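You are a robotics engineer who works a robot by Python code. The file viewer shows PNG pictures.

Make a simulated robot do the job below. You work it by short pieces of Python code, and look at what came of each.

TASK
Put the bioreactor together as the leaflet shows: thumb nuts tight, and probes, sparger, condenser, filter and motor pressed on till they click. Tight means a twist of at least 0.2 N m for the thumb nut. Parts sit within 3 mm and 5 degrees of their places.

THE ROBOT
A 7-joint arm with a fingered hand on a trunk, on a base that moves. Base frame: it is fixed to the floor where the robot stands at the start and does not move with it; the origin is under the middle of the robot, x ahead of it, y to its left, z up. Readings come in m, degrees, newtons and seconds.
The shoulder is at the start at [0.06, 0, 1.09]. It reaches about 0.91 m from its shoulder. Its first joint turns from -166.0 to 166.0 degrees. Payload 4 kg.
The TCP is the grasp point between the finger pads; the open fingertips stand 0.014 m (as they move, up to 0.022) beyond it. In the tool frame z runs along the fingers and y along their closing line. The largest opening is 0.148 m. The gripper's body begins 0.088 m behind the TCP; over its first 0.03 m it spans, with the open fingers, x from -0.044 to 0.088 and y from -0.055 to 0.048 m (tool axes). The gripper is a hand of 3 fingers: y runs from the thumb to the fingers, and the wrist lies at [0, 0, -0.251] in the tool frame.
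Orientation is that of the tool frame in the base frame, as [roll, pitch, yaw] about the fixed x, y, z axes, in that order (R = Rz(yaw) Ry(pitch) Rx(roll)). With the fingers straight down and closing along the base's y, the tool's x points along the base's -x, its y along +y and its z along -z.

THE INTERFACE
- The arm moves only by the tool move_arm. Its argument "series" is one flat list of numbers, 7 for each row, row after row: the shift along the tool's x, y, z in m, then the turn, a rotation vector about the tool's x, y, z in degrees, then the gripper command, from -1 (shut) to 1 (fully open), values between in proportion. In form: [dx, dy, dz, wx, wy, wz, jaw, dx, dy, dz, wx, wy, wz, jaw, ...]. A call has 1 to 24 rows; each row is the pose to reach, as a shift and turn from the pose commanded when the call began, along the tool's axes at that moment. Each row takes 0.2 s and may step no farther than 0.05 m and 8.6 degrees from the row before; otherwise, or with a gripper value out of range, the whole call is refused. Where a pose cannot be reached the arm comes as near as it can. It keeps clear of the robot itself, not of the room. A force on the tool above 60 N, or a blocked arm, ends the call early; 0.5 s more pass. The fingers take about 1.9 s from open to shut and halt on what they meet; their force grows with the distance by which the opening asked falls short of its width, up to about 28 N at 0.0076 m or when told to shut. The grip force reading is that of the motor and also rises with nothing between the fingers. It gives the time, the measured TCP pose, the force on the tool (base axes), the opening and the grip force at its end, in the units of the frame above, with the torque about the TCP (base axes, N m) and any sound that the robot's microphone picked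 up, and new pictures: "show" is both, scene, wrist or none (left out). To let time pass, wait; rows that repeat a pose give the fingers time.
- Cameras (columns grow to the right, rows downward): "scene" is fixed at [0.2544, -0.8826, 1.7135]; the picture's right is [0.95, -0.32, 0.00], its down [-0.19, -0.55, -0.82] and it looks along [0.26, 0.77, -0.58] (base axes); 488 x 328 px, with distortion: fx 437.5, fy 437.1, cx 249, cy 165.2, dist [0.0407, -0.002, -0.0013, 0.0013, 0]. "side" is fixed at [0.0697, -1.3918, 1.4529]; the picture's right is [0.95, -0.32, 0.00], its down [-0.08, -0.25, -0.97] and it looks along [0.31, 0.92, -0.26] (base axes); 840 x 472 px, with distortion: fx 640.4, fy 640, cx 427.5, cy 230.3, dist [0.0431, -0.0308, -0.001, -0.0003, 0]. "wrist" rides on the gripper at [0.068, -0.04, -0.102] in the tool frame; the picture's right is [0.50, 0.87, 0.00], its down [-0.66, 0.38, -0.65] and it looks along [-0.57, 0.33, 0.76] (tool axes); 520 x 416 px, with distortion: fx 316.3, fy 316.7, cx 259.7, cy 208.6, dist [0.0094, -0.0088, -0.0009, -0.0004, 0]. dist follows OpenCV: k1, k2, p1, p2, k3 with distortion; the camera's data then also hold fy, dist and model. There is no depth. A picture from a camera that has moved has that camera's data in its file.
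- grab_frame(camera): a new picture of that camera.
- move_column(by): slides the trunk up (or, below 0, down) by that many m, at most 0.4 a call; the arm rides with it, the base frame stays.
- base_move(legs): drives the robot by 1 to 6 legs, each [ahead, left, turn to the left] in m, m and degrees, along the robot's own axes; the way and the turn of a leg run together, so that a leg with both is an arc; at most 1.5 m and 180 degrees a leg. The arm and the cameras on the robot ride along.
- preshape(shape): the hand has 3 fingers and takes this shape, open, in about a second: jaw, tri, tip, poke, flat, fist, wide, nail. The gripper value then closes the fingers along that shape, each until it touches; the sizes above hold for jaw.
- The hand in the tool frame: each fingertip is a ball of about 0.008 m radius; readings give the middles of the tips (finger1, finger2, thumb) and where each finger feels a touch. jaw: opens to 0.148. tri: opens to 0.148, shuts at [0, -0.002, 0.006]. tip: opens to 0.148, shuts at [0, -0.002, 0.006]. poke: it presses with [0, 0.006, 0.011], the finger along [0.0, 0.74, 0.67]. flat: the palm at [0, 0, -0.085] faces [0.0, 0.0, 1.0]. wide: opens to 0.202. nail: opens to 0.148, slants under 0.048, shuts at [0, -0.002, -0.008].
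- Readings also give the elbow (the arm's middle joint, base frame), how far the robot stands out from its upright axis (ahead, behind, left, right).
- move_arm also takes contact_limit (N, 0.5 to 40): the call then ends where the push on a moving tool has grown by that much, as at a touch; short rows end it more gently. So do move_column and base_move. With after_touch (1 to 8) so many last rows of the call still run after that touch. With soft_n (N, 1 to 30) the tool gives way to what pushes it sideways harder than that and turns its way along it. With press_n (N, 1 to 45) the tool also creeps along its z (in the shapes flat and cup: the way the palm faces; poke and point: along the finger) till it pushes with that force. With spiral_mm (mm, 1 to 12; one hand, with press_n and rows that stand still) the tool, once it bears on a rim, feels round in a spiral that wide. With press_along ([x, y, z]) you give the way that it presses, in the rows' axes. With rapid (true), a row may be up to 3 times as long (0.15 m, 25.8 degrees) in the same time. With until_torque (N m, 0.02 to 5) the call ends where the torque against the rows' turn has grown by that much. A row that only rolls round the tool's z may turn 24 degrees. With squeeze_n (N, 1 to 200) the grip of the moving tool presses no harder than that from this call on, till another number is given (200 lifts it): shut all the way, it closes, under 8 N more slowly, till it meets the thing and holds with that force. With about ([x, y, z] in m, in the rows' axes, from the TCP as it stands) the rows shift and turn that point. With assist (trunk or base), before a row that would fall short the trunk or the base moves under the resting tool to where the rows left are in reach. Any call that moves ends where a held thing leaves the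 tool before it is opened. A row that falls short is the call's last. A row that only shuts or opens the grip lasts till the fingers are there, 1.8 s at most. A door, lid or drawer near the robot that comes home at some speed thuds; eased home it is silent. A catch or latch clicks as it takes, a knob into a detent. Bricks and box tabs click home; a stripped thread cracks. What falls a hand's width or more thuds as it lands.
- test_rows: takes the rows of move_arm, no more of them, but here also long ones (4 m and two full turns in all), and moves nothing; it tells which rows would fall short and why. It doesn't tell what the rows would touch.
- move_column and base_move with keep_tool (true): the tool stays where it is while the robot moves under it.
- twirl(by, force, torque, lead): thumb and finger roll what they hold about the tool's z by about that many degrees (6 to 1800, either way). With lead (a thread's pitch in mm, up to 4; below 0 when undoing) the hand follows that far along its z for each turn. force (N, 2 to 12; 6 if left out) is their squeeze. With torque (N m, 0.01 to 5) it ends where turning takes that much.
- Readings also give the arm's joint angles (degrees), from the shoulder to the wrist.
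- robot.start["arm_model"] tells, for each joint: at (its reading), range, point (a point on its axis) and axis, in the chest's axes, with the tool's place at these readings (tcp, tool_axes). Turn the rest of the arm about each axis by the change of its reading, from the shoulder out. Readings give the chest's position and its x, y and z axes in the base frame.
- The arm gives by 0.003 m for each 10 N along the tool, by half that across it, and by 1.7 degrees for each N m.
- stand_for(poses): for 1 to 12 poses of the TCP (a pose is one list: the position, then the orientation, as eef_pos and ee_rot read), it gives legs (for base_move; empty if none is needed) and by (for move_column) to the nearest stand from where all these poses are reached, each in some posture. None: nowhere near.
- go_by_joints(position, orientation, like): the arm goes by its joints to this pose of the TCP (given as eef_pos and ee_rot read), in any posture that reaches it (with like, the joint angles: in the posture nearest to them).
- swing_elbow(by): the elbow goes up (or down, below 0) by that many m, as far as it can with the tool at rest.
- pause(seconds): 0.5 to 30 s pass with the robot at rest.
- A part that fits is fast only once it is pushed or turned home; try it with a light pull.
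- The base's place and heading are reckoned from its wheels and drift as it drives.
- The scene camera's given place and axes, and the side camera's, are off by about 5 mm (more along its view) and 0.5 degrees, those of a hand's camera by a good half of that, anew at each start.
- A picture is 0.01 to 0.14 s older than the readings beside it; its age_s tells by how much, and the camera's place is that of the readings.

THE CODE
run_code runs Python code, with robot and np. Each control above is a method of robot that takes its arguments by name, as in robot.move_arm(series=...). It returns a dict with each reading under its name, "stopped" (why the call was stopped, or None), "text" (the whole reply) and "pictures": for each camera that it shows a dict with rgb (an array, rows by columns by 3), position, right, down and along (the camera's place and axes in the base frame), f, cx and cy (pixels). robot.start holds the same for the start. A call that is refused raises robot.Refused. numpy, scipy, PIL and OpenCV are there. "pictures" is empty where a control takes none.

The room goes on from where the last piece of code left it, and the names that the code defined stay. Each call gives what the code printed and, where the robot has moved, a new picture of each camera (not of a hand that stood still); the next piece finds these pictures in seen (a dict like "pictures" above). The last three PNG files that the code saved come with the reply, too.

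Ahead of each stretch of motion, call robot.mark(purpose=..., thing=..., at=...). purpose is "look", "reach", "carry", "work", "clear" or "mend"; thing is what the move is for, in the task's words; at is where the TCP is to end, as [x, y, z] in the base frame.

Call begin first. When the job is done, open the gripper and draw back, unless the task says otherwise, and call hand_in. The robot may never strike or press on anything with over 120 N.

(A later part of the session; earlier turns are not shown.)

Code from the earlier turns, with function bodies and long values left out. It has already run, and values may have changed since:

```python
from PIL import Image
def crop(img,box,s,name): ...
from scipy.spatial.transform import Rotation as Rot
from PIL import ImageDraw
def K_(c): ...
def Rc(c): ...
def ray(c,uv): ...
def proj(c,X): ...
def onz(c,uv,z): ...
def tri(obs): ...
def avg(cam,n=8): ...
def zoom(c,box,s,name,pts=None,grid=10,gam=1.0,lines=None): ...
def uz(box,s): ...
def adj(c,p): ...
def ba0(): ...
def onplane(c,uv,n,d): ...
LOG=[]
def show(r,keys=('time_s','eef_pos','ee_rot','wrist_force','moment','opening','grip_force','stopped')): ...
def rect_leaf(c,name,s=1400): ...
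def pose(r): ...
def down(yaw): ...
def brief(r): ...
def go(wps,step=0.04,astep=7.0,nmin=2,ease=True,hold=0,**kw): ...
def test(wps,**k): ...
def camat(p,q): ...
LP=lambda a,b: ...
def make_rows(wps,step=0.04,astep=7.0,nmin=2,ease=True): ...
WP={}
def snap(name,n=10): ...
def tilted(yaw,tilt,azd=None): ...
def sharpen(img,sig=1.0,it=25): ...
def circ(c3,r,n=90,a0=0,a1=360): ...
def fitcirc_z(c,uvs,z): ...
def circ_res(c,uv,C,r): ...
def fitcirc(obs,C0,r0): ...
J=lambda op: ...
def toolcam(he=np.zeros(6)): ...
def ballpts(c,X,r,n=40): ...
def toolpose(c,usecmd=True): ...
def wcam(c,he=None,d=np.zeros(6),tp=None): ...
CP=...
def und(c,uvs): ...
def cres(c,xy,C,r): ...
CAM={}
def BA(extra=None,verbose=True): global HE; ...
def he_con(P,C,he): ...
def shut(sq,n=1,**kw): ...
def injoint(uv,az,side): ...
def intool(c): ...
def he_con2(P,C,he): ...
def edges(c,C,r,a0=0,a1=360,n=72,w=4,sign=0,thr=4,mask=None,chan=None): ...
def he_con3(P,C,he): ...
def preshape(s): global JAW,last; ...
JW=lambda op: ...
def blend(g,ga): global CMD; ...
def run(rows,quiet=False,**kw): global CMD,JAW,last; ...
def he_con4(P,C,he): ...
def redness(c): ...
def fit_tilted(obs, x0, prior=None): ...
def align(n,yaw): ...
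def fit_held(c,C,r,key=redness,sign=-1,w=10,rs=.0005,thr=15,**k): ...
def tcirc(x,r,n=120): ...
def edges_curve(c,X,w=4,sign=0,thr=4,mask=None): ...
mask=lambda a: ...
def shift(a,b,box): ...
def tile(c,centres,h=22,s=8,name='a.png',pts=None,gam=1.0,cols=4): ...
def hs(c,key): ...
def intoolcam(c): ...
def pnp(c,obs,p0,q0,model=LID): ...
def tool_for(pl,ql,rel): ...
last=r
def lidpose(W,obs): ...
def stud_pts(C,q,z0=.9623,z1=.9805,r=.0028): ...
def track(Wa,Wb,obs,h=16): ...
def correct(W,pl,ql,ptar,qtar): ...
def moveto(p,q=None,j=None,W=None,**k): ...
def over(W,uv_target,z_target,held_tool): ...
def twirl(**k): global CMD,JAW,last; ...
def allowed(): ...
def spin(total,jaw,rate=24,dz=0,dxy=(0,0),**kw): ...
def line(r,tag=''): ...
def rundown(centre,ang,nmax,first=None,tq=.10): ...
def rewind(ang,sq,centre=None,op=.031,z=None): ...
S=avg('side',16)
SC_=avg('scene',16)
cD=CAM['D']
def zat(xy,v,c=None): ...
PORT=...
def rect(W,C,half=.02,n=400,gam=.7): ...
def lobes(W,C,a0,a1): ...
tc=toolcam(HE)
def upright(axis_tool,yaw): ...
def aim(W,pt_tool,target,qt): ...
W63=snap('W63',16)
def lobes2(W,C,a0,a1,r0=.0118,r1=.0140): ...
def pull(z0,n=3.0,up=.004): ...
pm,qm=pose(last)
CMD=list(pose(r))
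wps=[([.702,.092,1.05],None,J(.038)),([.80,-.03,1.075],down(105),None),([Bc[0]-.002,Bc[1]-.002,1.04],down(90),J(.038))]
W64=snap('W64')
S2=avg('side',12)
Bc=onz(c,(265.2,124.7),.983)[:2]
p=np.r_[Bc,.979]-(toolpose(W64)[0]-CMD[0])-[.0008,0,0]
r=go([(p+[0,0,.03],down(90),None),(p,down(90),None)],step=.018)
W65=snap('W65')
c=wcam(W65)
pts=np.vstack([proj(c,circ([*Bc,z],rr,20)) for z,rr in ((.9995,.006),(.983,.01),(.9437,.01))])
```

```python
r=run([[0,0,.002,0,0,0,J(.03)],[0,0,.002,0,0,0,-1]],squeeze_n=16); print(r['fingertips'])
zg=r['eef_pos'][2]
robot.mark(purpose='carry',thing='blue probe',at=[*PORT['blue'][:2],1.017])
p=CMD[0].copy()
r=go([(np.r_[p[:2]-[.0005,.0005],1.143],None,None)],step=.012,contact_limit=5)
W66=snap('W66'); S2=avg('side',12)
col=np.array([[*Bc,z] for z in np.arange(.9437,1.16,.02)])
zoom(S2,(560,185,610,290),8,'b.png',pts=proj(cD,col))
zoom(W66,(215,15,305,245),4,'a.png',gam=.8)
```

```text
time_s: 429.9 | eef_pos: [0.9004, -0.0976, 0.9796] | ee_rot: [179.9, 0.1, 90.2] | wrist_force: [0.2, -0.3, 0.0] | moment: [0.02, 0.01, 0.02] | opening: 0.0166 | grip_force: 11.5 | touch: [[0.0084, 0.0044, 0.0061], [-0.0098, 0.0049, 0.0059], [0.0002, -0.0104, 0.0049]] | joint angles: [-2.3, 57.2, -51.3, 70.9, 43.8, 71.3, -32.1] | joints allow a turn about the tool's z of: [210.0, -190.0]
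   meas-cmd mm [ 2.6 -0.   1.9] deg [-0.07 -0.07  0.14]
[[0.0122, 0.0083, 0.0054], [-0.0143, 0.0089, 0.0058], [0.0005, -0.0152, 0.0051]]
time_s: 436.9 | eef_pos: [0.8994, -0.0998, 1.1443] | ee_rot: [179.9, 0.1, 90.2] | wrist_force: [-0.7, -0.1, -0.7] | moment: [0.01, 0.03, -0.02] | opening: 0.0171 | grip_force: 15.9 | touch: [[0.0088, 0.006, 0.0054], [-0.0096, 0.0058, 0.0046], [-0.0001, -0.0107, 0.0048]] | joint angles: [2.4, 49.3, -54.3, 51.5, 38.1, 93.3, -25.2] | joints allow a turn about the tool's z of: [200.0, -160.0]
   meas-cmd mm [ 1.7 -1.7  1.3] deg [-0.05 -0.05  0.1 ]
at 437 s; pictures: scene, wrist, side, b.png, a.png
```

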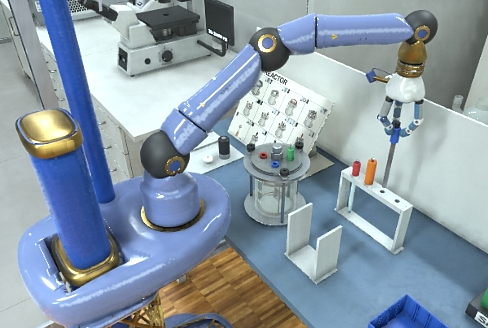

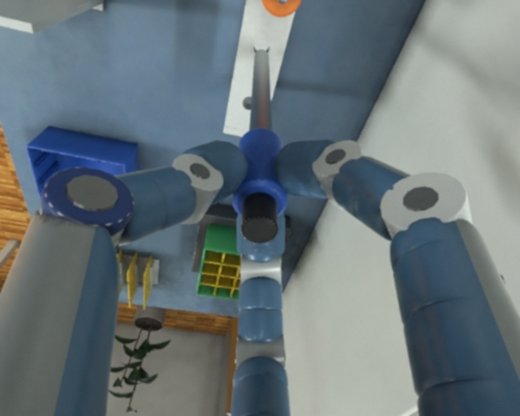

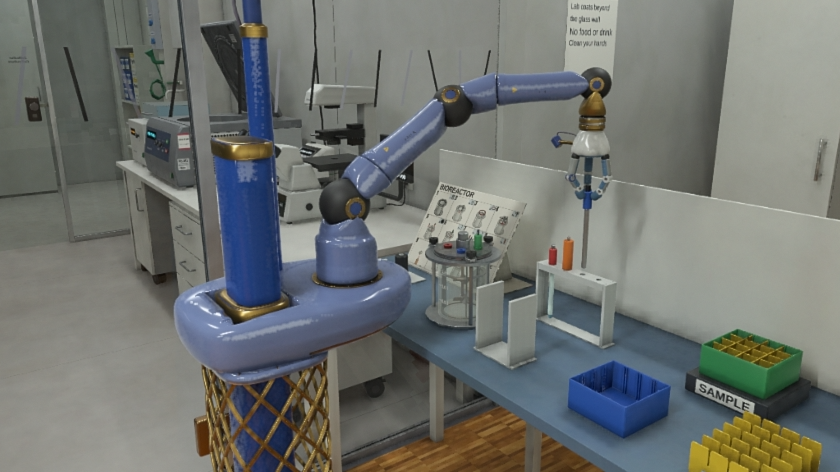

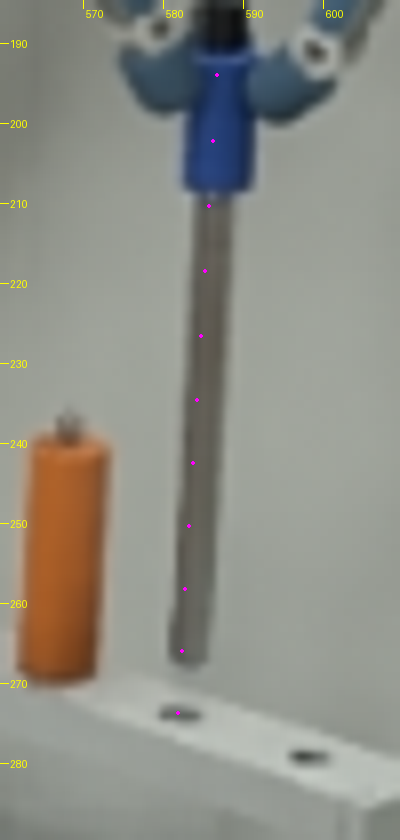

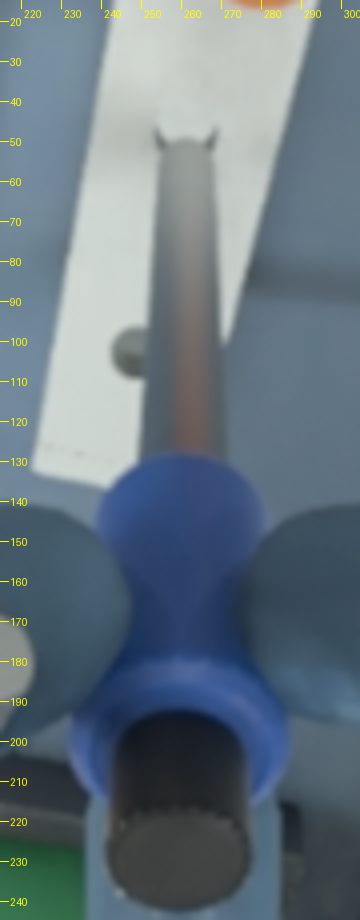

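```python
c=wcam(W63); e=edges(hs(c,'blue'),PORT['blue'],.0116,n=60,w=5,sign=-1,thr=5); 
print(onz(c,(169.5,42),.9815),onz(c,(358.5,41),.9815))
PB=np.array([.6481,.0773,.9815])
wps=[([.872,-.107,1.162],None,None),([.76,-.03,1.205],down(118),None),([*PB[:2],1.183],down(144),None)]
r=go(wps,step=.03)
W67=snap('W67',16); c=wcam(W67)
zoom(W67,(235,20,285,90),10,'a.png',pts=np.vstack([proj(c,circ(PB,.0116,24))]),gam=.9)
S2=avg('side',12)
col=np.array([[*PB[:2],z] for z in np.arange(.9815,1.2,.02)])
zoom(S2,(435,150,490,262),8,'b.png',pts=proj(cD,col))
```

```text
[0.6485 0.0778 0.9815] [0.6851 0.148  0.9815]
time_s: 440.0 | eef_pos: [0.6477, 0.076, 1.1816] | ee_rot: [-179.9, 0.1, 144.1] | wrist_force: [-0.5, -0.3, -1.7] | moment: [0.02, -0.01, 0.05] | opening: 0.017 | grip_force: 16.6 | touch: [[0.0081, 0.0053, 0.0046], [-0.0102, 0.0043, 0.0052], [0.0005, -0.0089, 0.0057]] | joint angles: [-55.3, -7.2, -50.1, 109.6, -5.9, 75.1, -30.2] | joints allow a turn about the tool's z of: [200.0, -200.0]
   meas-cmd mm [-0.4 -1.3 -1.4] deg [-0.14 -0.02  0.1 ]
at 440 s; pictures: scene, wrist, side, a.png, b.png
```

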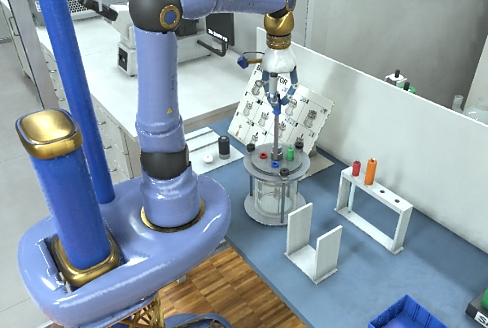

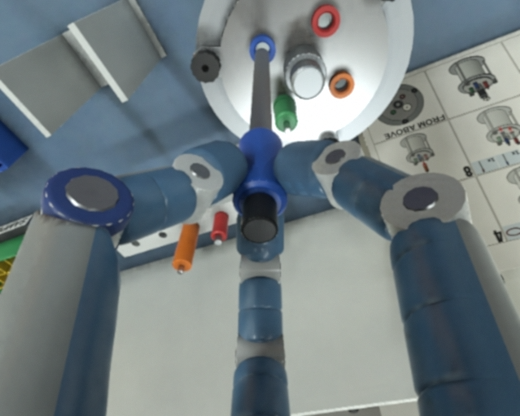

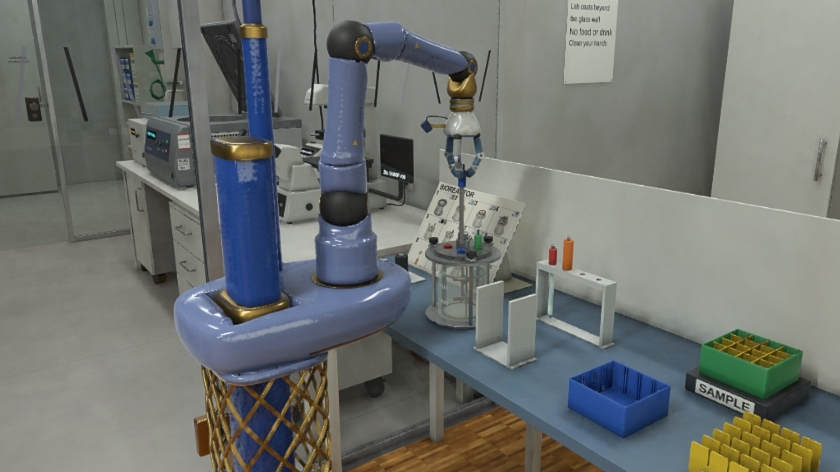

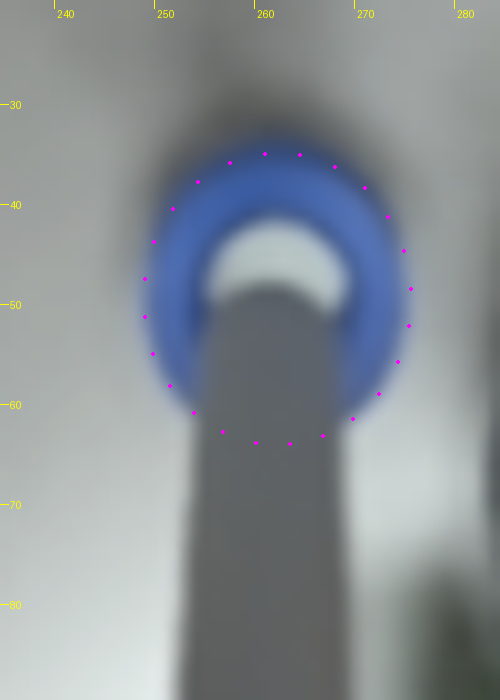

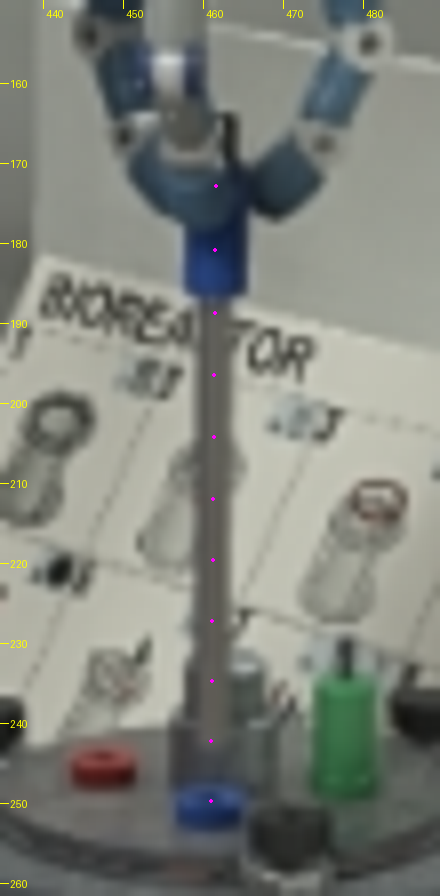

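```python
Ft=onz(tc,(261.5,55.4),.184); Ht=onz(tc,(259.6,198),-.003); Ct=onz(tc,(259.4,229.5),-.0195); print(Ft,Ht,Ct)
c=wcam(W67); PBm=onz(c,(262.3,49.3),.9815); pp,qq=toolpose(W67); print(PBm,pp+qq.apply(Ft))
pts=np.vstack([proj(tc,circ(Ft,.006,16)),proj(tc,circ(Ht,.01,24)),proj(tc,circ(Ct,.006,12))])
a=zoom(W67,(235,25,285,85),10,None,pts=pts,gam=.9); b=zoom(W67,(225,125,305,245),5,None,pts=pts,gam=.7)
im=Image.new('RGB',(900,600)); im.paste(a,(0,0)); im.paste(b,(500,0)); im.save('a.png')
ax=Ft-Ht; qt=upright(ax,144); p1,q1=aim(W67,Ft,PBm+[0,0,.006],qt); print(p1-CMD[0],q1.as_euler('xyz',degrees=True))
```

```text
[0.0001 0.0003 0.184 ] [-0.0011 -0.0002 -0.003 ] [-0.0017  0.0001 -0.0195]
[0.6477 0.0773 0.9815] [0.6481 0.0766 0.9978]
[-0.0009  0.0014 -0.0103] [-179.8672    0.2667  143.9522]
at 440 s; pictures: a.png
```

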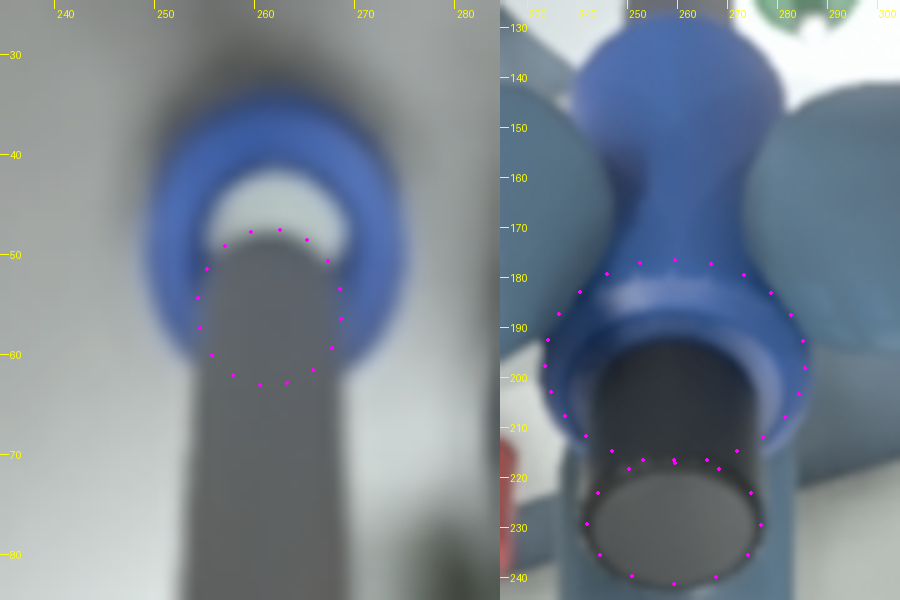

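```python
r=go([(p1,q1,None),(p1-[0,0,.035],q1,None)],step=.005,contact_limit=3)
W68=snap('W68',8); c=wcam(W68)
zoom(W68,(225,30,295,110),8,'a.png',pts=np.vstack([proj(c,circ(PBm,.0116,24))]),gam=.9)
```

```text
time_s: 442.6 | eef_pos: [0.647, 0.0794, 1.1381] | ee_rot: [-180.0, 0.4, 144.1] | wrist_force: [-0.1, 0.0, -1.4] | moment: [-0.01, 0.01, 0.03] | opening: 0.017 | grip_force: 16.1 | touch: [[0.0076, 0.0054, 0.0051], [-0.0101, 0.0047, 0.0053], [-0.0002, -0.0098, 0.0053]] | joint angles: [-54.4, -4.8, -50.5, 116.0, -4.5, 66.8, -31.4] | joints allow a turn about the tool's z of: [200.0, -200.0]
   meas-cmd mm [0.  1.6 1.4] deg [ 0.03 -0.19  0.15]
at 443 s; pictures: scene, wrist, side, a.png
```

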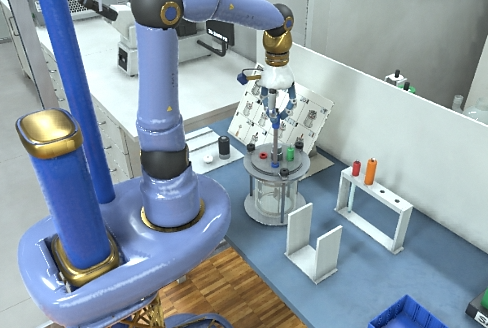

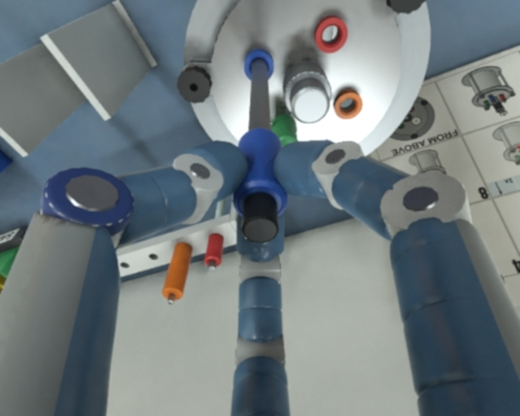

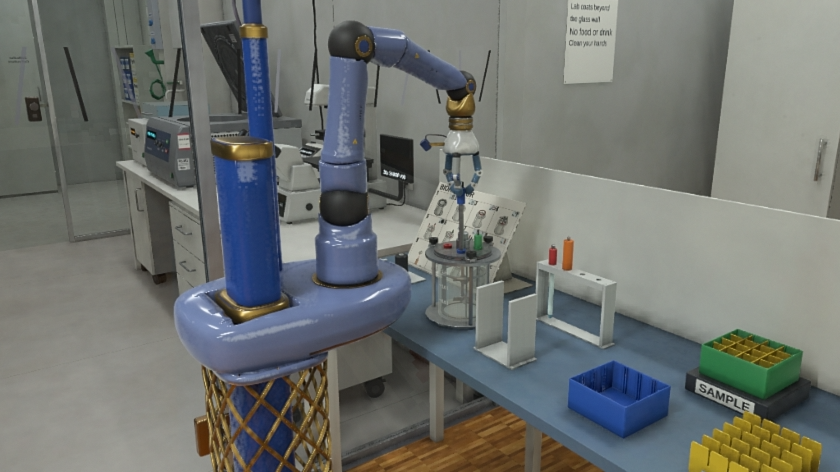

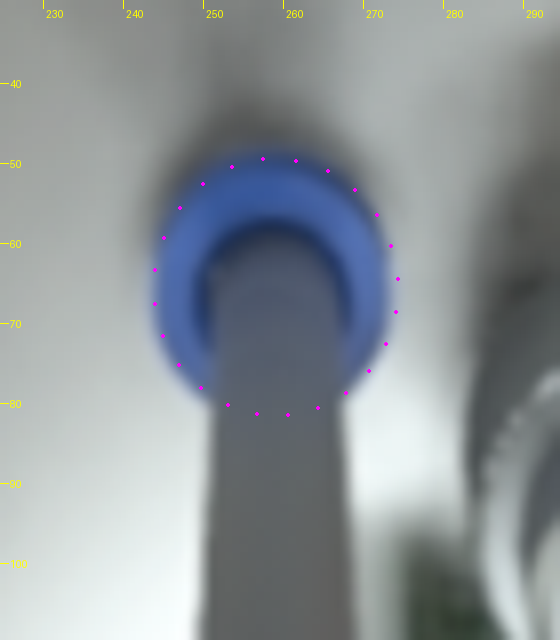

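```python
p=CMD[0].copy()+[0,-.001,0]
r=go([(np.r_[p[:2],1.10],None,None),(np.r_[p[:2],1.032],None,None)],step=.008,contact_limit=5)
if not r['stopped']:
    robot.mark(purpose='work',thing='blue probe',at=[.647,.078,1.017])
    pm=pose(r)[0]; p=CMD[0].copy(); p[:2]+=.6*(np.array([.6469,.0781])-pm[:2])
    r=go([(np.r_[p[:2],1.012],None,None)],step=.004,contact_limit=6)
```

```text
time_s: 445.2 | eef_pos: [0.6464, 0.0795, 1.0922] | ee_rot: [-179.9, 0.4, 144.1] | wrist_force: [-0.4, -1.1, -2.6] | moment: [-0.02, 0.02, -0.01] | opening: 0.0165 | grip_force: 16.1 | touch: [[0.0081, 0.0048, 0.0049], [-0.0099, 0.0053, 0.0051], [-0.0001, -0.0093, 0.0048]] | joint angles: [-52.8, -0.2, -51.6, 121.2, -0.7, 58.7, -35.5] | joints allow a turn about the tool's z of: [200.0, -130.0] | stopped in row 8: the force on the tool changed by as much as was asked; the commanded pose now lies on the row's line, as far along as the tool got
   meas-cmd mm [-0.6  2.3 60.2] deg [-0.06 -0.07  0.1 ]
   (CMD reset)
at 445 s; pictures: scene, wrist, side
```

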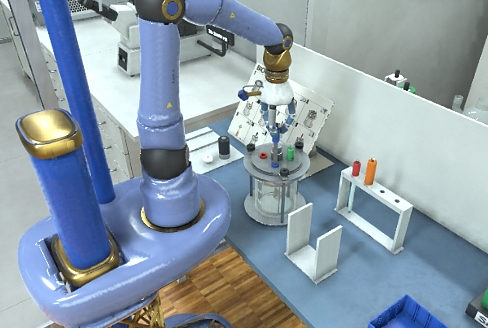

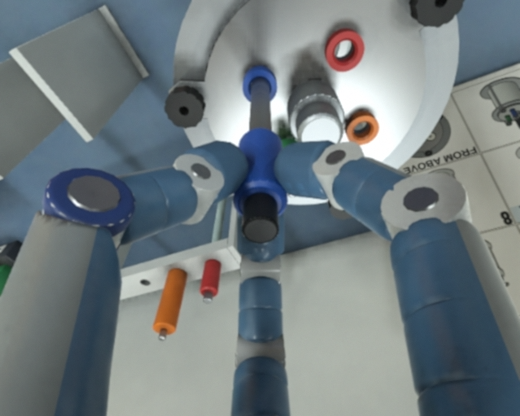

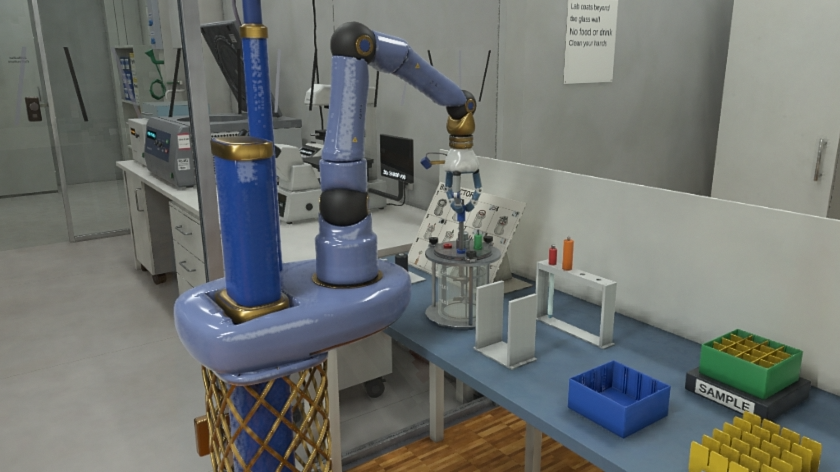

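```python
S2=avg('side',24); C2=avg('scene',24); W69=snap('W69',12)
col=np.array([[*PBm[:2],z] for z in np.arange(.82,1.1,.02)]); col2=np.array([[.667,.113,z] for z in np.arange(.82,.96,.02)])
zoom(S2,(425,215,505,325),9,'a.png',pts=proj(cD,np.vstack([col])),gam=.8)
zoom(C2,(240,135,315,225),10,'b.png',pts=proj(CAM['S'],col),gam=1)
zoom(W69,(210,40,310,240),4,'c.png',gam=.8)
print([ (v,round(zat((.667,.113),v),4)) for v in (276,278,280,297,300)])
print({k:v.round(4) for k,v in CP.items()})
```

```text
[(276, 0.8958), (278, 0.8902), (280, 0.8845), (297, 0.8361), (300, 0.8274)]
{'v_in': array([0.6658, 0.1126, 0.9633, 0.0616]), 'v_mid': array([0.6689, 0.1143, 0.9609, 0.0738]), 'v_out': array([0.6673, 0.1132, 0.9627, 0.1004]), 'c_out': array([0.8567, 0.1344, 0.896 , 0.0607]), 'c_in': array([0.8566, 0.1345, 0.8961, 0.0519]), 'oring': array([0.515 , 0.5319, 0.7969, 0.0702]), 'c2_in': array([0.8577, 0.1474, 0.8962, 0.052 ]), 'c2_out': array([0.858 , 0.1472, 0.896 , 0.0607]), 'v_lip': array([0.6672, 0.1131, 0.9641, 0.0748]), 'lo_in': array([0.6648, 0.1119, 0.9747, 0.0519]), 'up9': array([0.6658, 0.1125, 1.0845, 0.0519]), 'o_out': array([0.5154, 0.5321, 0.7983, 0.0733]), 'o_in': array([0.5151, 0.532 , 0.7982, 0.0639])}
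at 445 s; pictures: a.png, b.png, c.png
```

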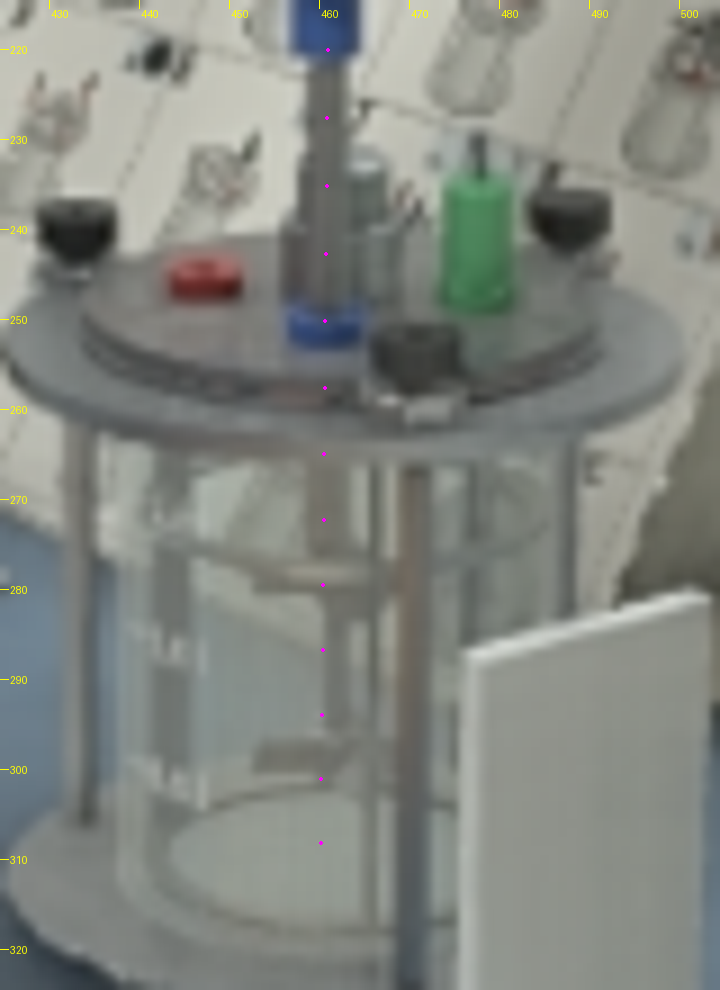

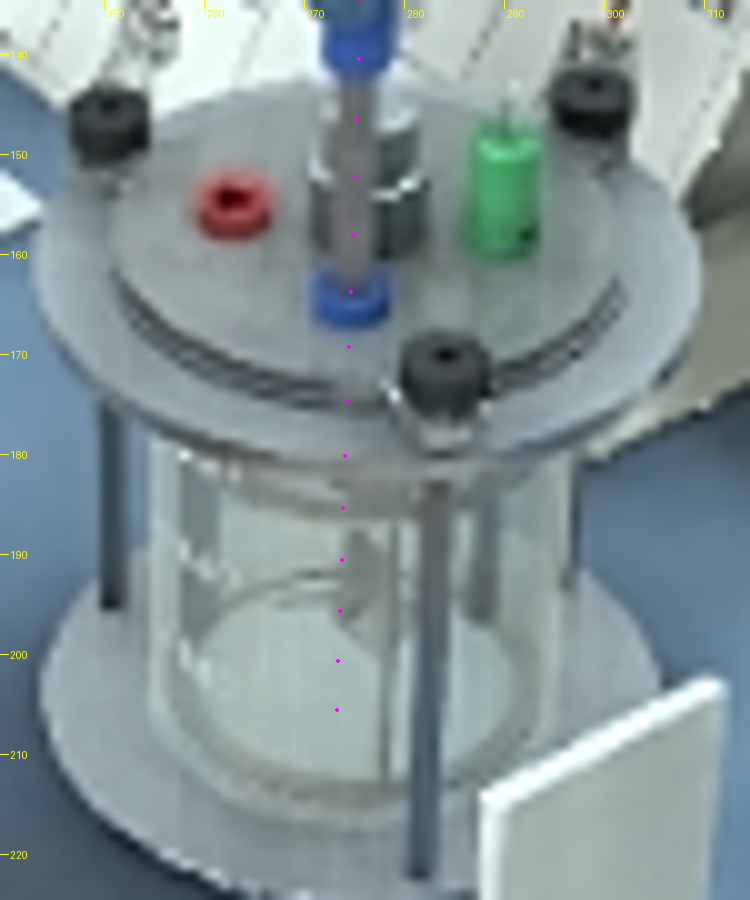

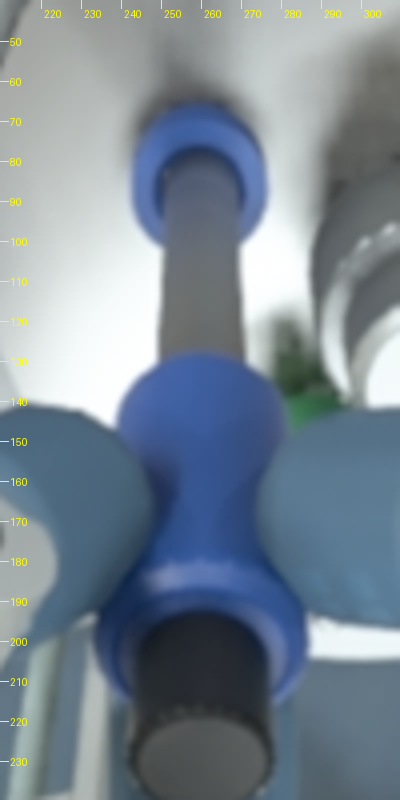

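```python
# true commanded xy is still on the old line
CMD[0][:2]=p[:2]
p2=np.array([p[0]+.0004,p[1]-.0012])
r=go([(np.r_[p2,1.091],None,None),(np.r_[p2,1.07],None,None)],step=.004,contact_limit=5)
```

```text
time_s: 446.4 | eef_pos: [0.6479, 0.0778, 1.0933] | ee_rot: [-180.0, 0.4, 144.1] | wrist_force: [0.3, -1.3, -2.5] | moment: [0.02, 0.02, -0.01] | opening: 0.0166 | grip_force: 15.8 | touch: [[0.0079, 0.0047, 0.0047], [-0.0101, 0.006, 0.0053], [0.0001, -0.01, 0.0046]] | joint angles: [-52.6, -0.3, -51.6, 121.3, -0.7, 58.6, -35.8] | joints allow a turn about the tool's z of: [200.0, -130.0] | stopped in row 3: the force on the tool changed by as much as was asked; the commanded pose now lies on the row's line, as far along as the tool got
   meas-cmd mm [ 0.5  1.8 23.3] deg [ 0.08 -0.06  0.  ]
   (CMD reset)
at 446 s; pictures: scene, wrist, side
```

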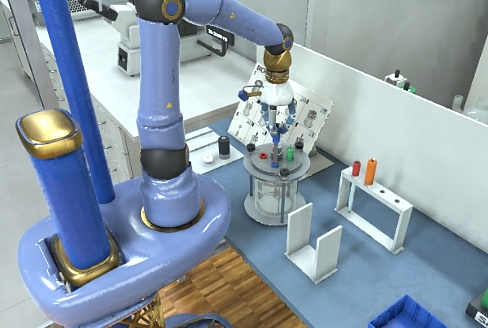

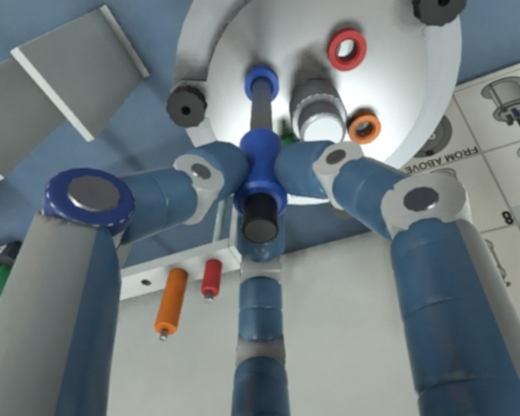

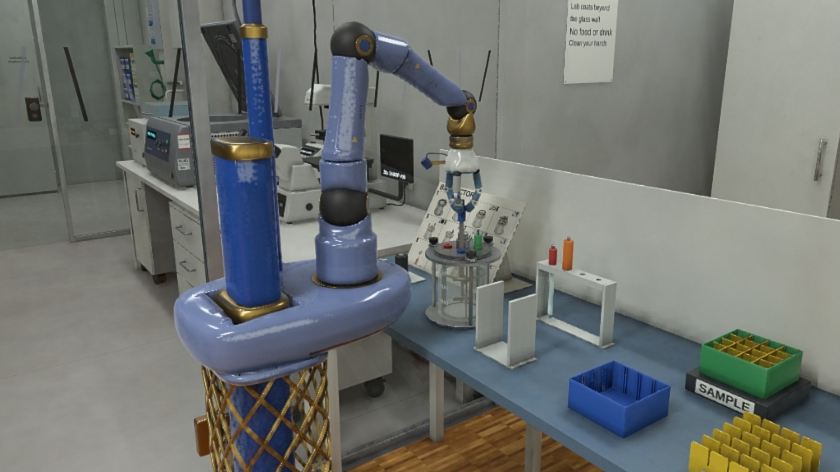

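```python
r=run([[0,0,0,0,0,0,-1]]*6,press_n=3)
```

```text
time_s: 448.1 | eef_pos: [0.648, 0.078, 1.0929] | ee_rot: [-180.0, 0.4, 144.1] | wrist_force: [-0.3, 0.2, 3.5] | mean force: [-0.03, 0.09, 1.93] | moment: [-0.02, -0.02, -0.01] | opening: 0.0174 | grip_force: 16.0 | touch: [[0.0075, 0.0048, 0.0041], [-0.0092, 0.0051, 0.0052], [0.0002, -0.0104, 0.0051]] | joint angles: [-52.5, -0.1, -51.6, 121.3, -0.6, 58.4, -35.9] | joints allow a turn about the tool's z of: [200.0, -130.0]
   meas-cmd mm [ 0.1  0.2 -0.4] deg [0. 0. 0.]
   (CMD reset)
at 448 s; pictures: scene, wrist, side
```

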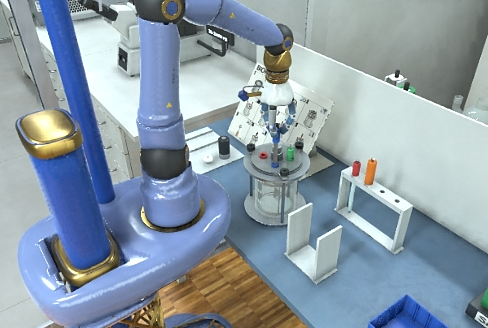

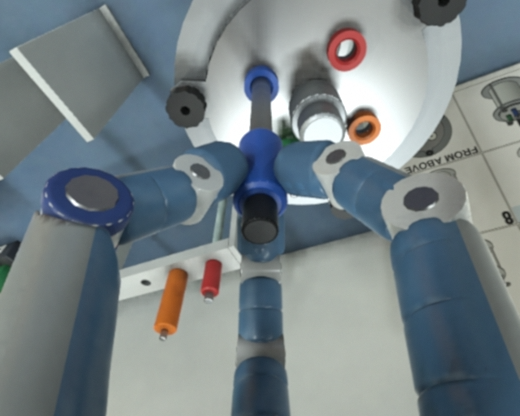

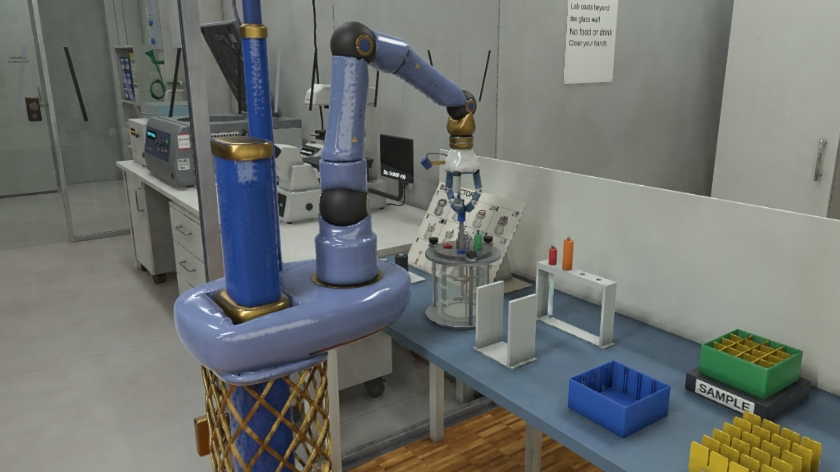

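```python
robot.mark(purpose='work',thing='blue probe',at=[.647,.078,1.017])
r=run([[0,0,0,0,0,0,-1]]*8,press_n=8)
```

```text
time_s: 450.2 | eef_pos: [0.6481, 0.0776, 1.0925] | ee_rot: [-180.0, 0.4, 144.1] | wrist_force: [-0.4, -0.8, 6.9] | mean force: [0.18, -0.05, 6.08] | moment: [0.0, -0.01, 0.04] | opening: 0.0176 | grip_force: 15.9 | touch: [[0.0069, 0.0051, 0.0052], [-0.0095, 0.0048, 0.005], [0.0001, -0.0107, 0.0054]] | joint angles: [-52.4, 0.0, -51.6, 121.4, -0.5, 58.3, -36.0] | joints allow a turn about the tool's z of: [200.0, -130.0]
   meas-cmd mm [ 0.1 -0.4 -0.4] deg [0. 0. 0.]
   (CMD reset)
at 450 s; pictures: scene, wrist, side
```

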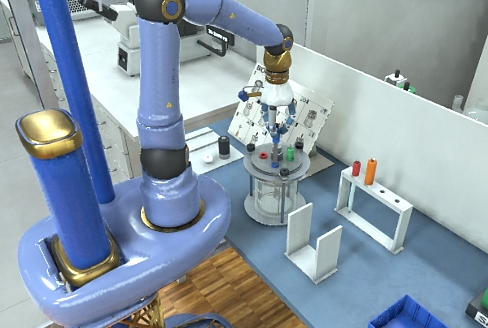

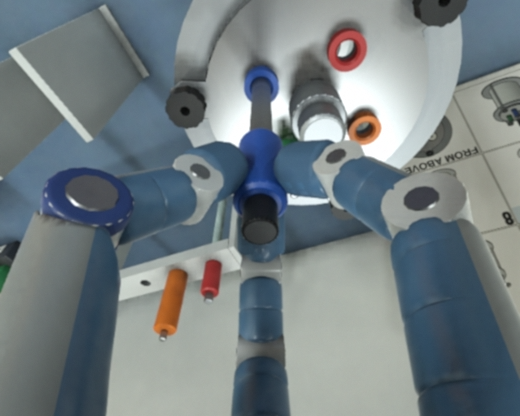

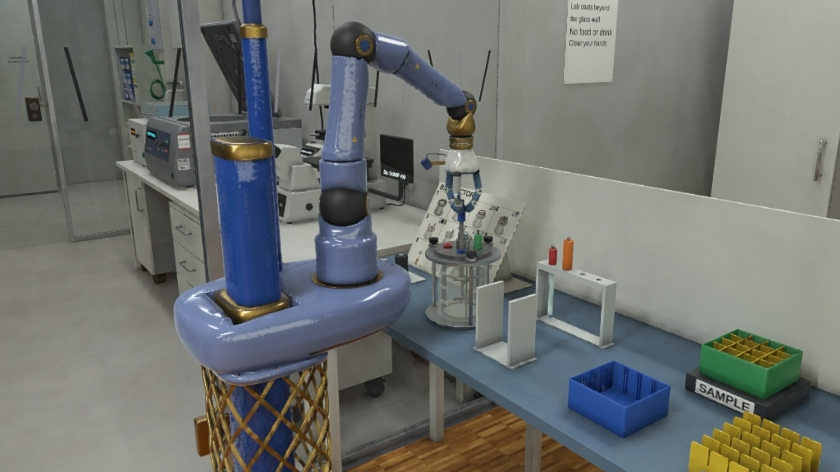

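```python
ims=[]
for n in WP:
    W=WP[n]; k=int(n[1:])
    if 3<=k<=37:
        try: print(n,W['meas'][0],round(W['meas'][1].as_euler('xyz',degrees=True)[2]))
        except Exception as e: print(n,e)
        im=Image.fromarray(W['rgb']).resize((260,208)); ImageDraw.Draw(im).text((3,3),n,fill='yellow'); ims.append(np.array(im))
while len(ims)%6: ims.append(np.zeros_like(ims[0]))
Image.fromarray(np.vstack([np.hstack(ims[i:i+6]) for i in range(0,len(ims),6)])).save('a.png')
```

```text
W3 [0.852  0.1332 1.011 ] 132
W4 [0.8555 0.1335 0.9562] 132
W5 [0.8559 0.135  0.9468] 132
W6 [0.8613 0.1475 0.8495] 120
W7 [0.8613 0.1476 0.8492] 120
W8 [0.8598 0.1477 0.8693] 120
W9 [0.6677 0.1124 1.039 ] 135
W10 [0.6692 0.1128 0.8696] 135
W11 [0.6693 0.1142 1.0294] 135
W12 [0.5137 0.5245 0.8893] 162
W13 [0.5149 0.5337 0.8138] 138
W14 [0.5145 0.5317 0.7998] 98
W15 [0.5146 0.5325 0.8035] 98
W16 [0.5147 0.5332 0.831 ] 99
W17 [0.5147 0.5332 0.831 ] 99
W18 [0.5023 0.5309 0.8048] 103
W19 [0.5024 0.5311 0.8044] 103
W20 [0.5271 0.5537 0.8072] 103
W21 [0.5263 0.555  0.8046] 103
W22 [0.525  0.5546 0.8311] 103
W23 [0.6668 0.1124 0.9969] 120
W24 [0.6693 0.1124 0.9767] 120
W25 [0.6679 0.1151 1.0357] 120
W26 [ 0.6725 -0.1429  1.0447] 155
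W27 [ 0.671  -0.1415  0.9728] 155
W28 [ 0.6719 -0.1411  0.9866] 155
W29 [ 0.6718 -0.141   0.9865] 155
W30 [ 0.6712 -0.1255  1.1809] 155
W31 [0.6671 0.1151 1.0253] 154
W32 [0.6673 0.1158 1.0263] 154
W33 [0.6664 0.1131 1.0151] 152
W34 [0.6656 0.1143 0.998 ] 152
W35 [0.6575 0.1258 1.0674] 155
W36 [0.4519 0.3961 0.8471] 145
W37 [0.4514 0.3991 0.8365] 145
at 450 s; pictures: a.png
```

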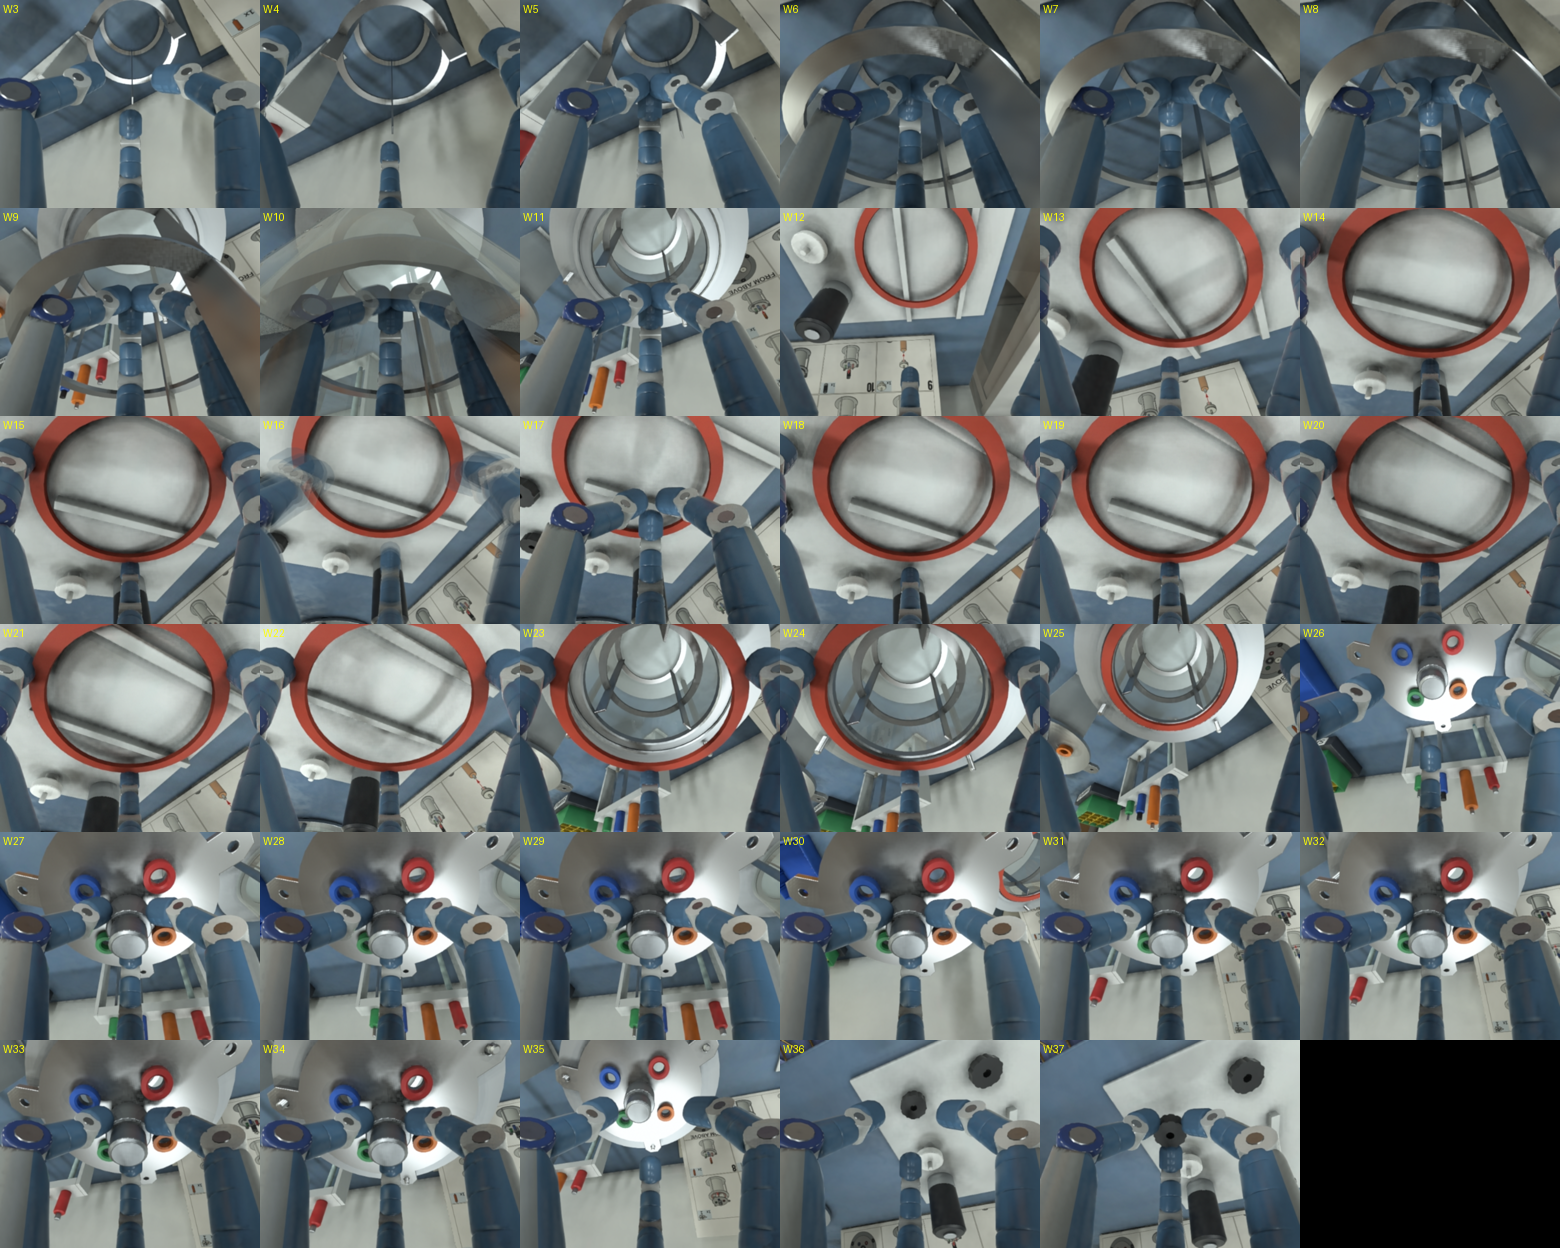

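```python
ims=[]
for n in ('W24','W25'):
    W=WP[n]; c=CAM[n]
    pts=np.vstack([proj(c,circ([*PORT[k][:2],.9085],.006,24)) for k in PORT]+[proj(c,circ([.6673,.1132,.9085],.052,60))])
    box=(120,0,400,230) if n=='W24' else (150,0,370,181)
    im=zoom(W,box,4 if n=='W24' else 5,None,pts=pts,gam=.8); im.save('a.png' if n=='W24' else 'b.png')
```

```text
at 450 s; pictures: a.png, b.png
```

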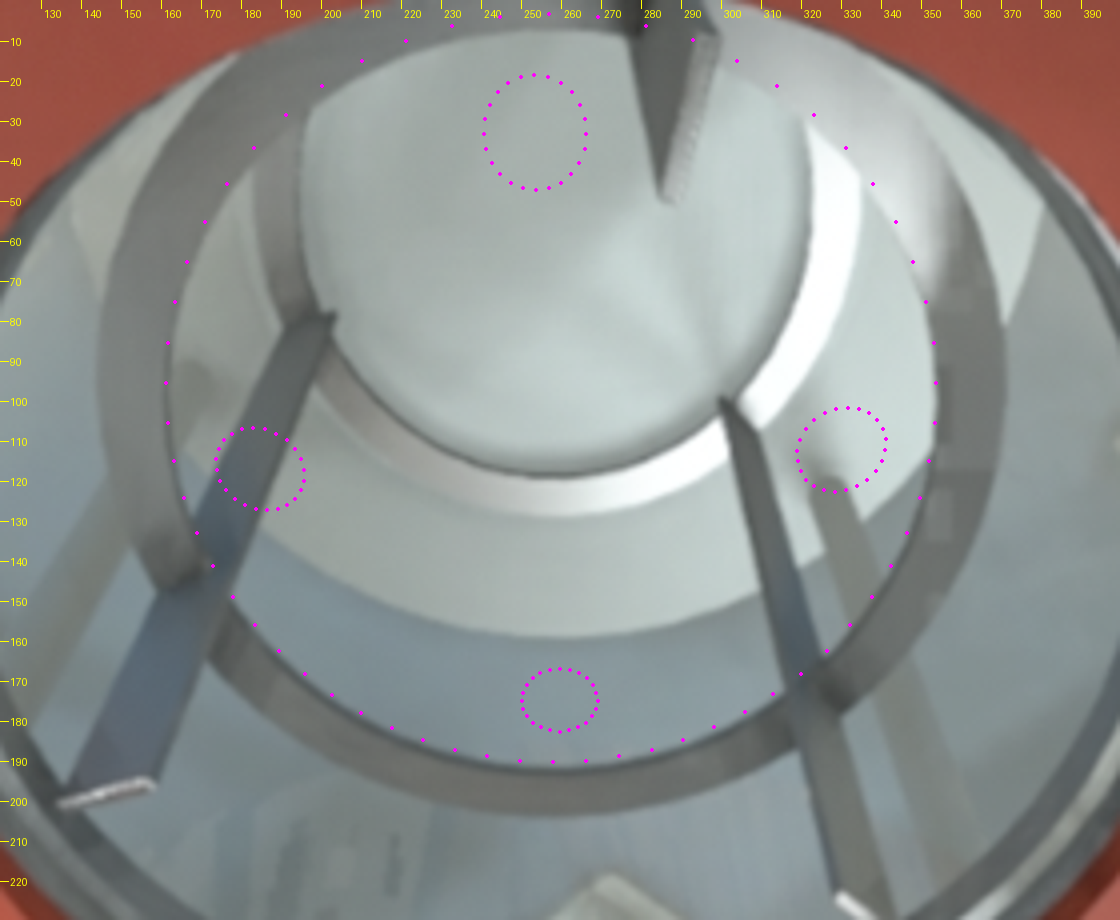

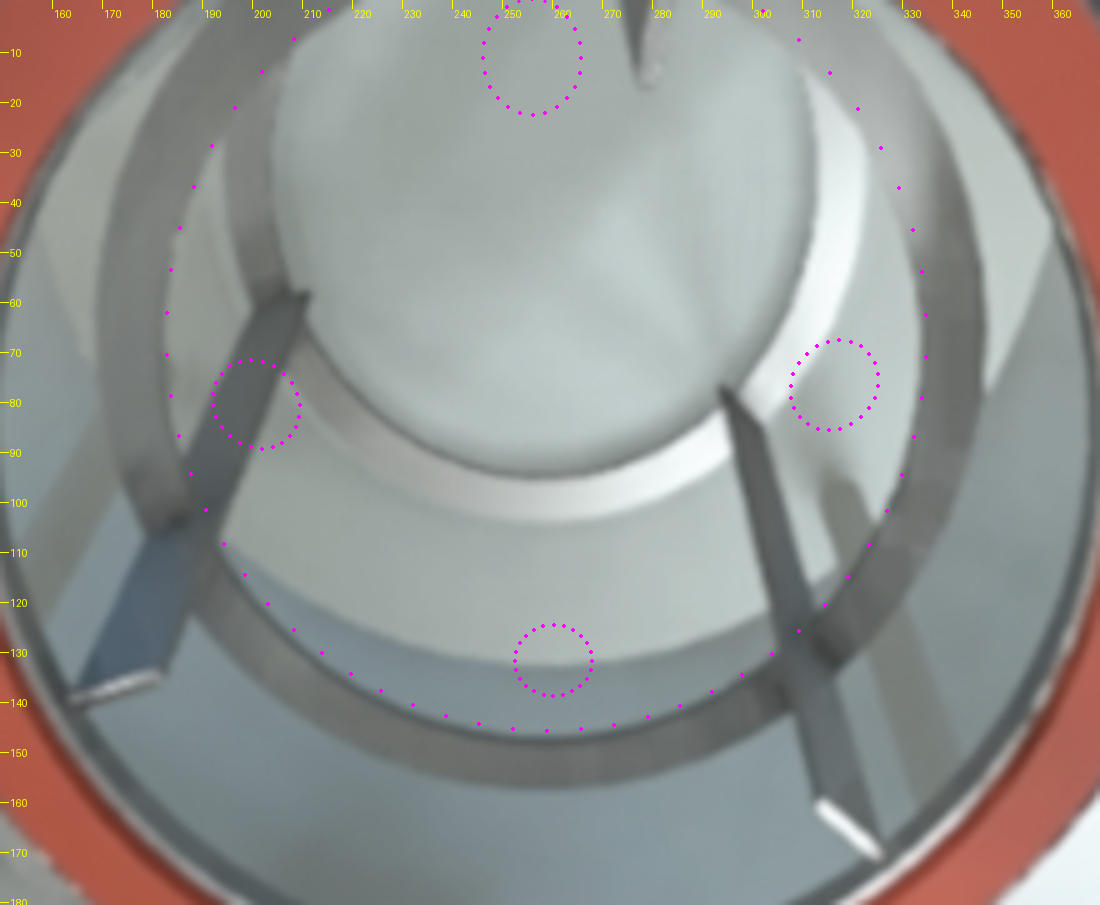

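```python
for t in LOG[:40]:
    d=dict(l.split(': ',1) for l in t.split('\n') if ': ' in l)
    if 'touch' in d and float(d['time_s'])<75:
        T=eval(d['touch'].replace('-]','None]').replace('-,','None,')); p_=np.array(eval(d['eef_pos'])); q_=Rot.from_euler('xyz',eval(d['ee_rot']),degrees=True)
        print(d['time_s'],d['eef_pos'],d['ee_rot'][-7:],d['opening'],[None if x is None else (round(np.hypot(x[0],x[1]),4),round(float(np.degrees(np.arctan2(*q_.apply(x)[[1,0]])))),round(float((p_+q_.apply(x))[2]),4)) for x in T])
```

```text
12.7 [0.8558, 0.1349, 0.947]  132.5] 0.1251 [(np.float64(0.059), 103, 0.9404), (np.float64(0.0591), -19, 0.9405), (np.float64(0.0617), -138, 0.9403)]
32.6 [0.8613, 0.1476, 0.8492]  120.0] 0.0124 [(np.float64(0.0519), 91, 0.8904), (np.float64(0.0515), -28, 0.8903), (np.float64(0.054), -152, 0.8893)]
37.4 [0.8598, 0.1477, 0.8693]  120.0] 0.0124 [(np.float64(0.0518), 91, 0.9097), (np.float64(0.0516), -29, 0.9107), (np.float64(0.0528), -151, 0.9099)]
45.5 [0.6677, 0.1124, 1.039]  134.6] 0.0125 [(np.float64(0.0516), 105, 1.0802), (np.float64(0.0512), -14, 1.0802), (np.float64(0.0523), -137, 1.0814)]
61.3 [0.67, 0.1127, 1.036]  134.8] 0.0121 [(np.float64(0.0519), 105, 1.0774), (np.float64(0.0518), -14, 1.0776), (np.float64(0.054), -136, 1.078)]
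63.4 [0.6681, 0.1125, 1.0032]  134.8] 0.0131 [(np.float64(0.0518), 105, 1.0439), (np.float64(0.052), -13, 1.0444), (np.float64(0.0534), -136, 1.0444)]
71.7 [0.6692, 0.1128, 0.8696]  134.8] 0.013 [(np.float64(0.052), 105, 0.9108), (np.float64(0.0513), -15, 0.911), (np.float64(0.0534), -136, 0.9114)]
at 450 s; pictures: none, as the robot has not moved
```

```python
S3=avg('side',40); C3=avg('scene',40)
def dimg(a,b,box,s,pts,g=4):
    A=a['rgb'].astype(float); B=b['rgb'].astype(float); x0,y0,x1,y1=box
    k=A[y0:y1,x0:x1].mean()/B[y0:y1,x0:x1].mean()
    return zoom(np.clip(128+g*(B*k-A),0,255).astype(np.uint8),box,s,None,pts=pts,grid=5)
tipc=circ([.6485,.0773,.9085],.006,12); ring=np.vstack([circ([.668,.1126,.9085],.052,40,200,290),circ([.668,.1126,.9085],.0607,40,200,290)])
P=np.vstack([tipc,ring])
a=dimg(S,S3,(445,258,477,290),16,proj(cD,P)); b=dimg(SC_,C3,(258,170,290,202),16,proj(CAM['S'],P))
a2=zoom(S3,(445,258,477,290),16,None,grid=5); b2=zoom(C3,(258,170,290,202),16,None,grid=5)
im=Image.new('RGB',(1024,1024)); im.paste(a,(0,0)); im.paste(b,(512,0)); im.paste(a2,(0,512)); im.paste(b2,(512,512)); im.save('a.png')
```

```text
at 450 s; pictures: a.png
```

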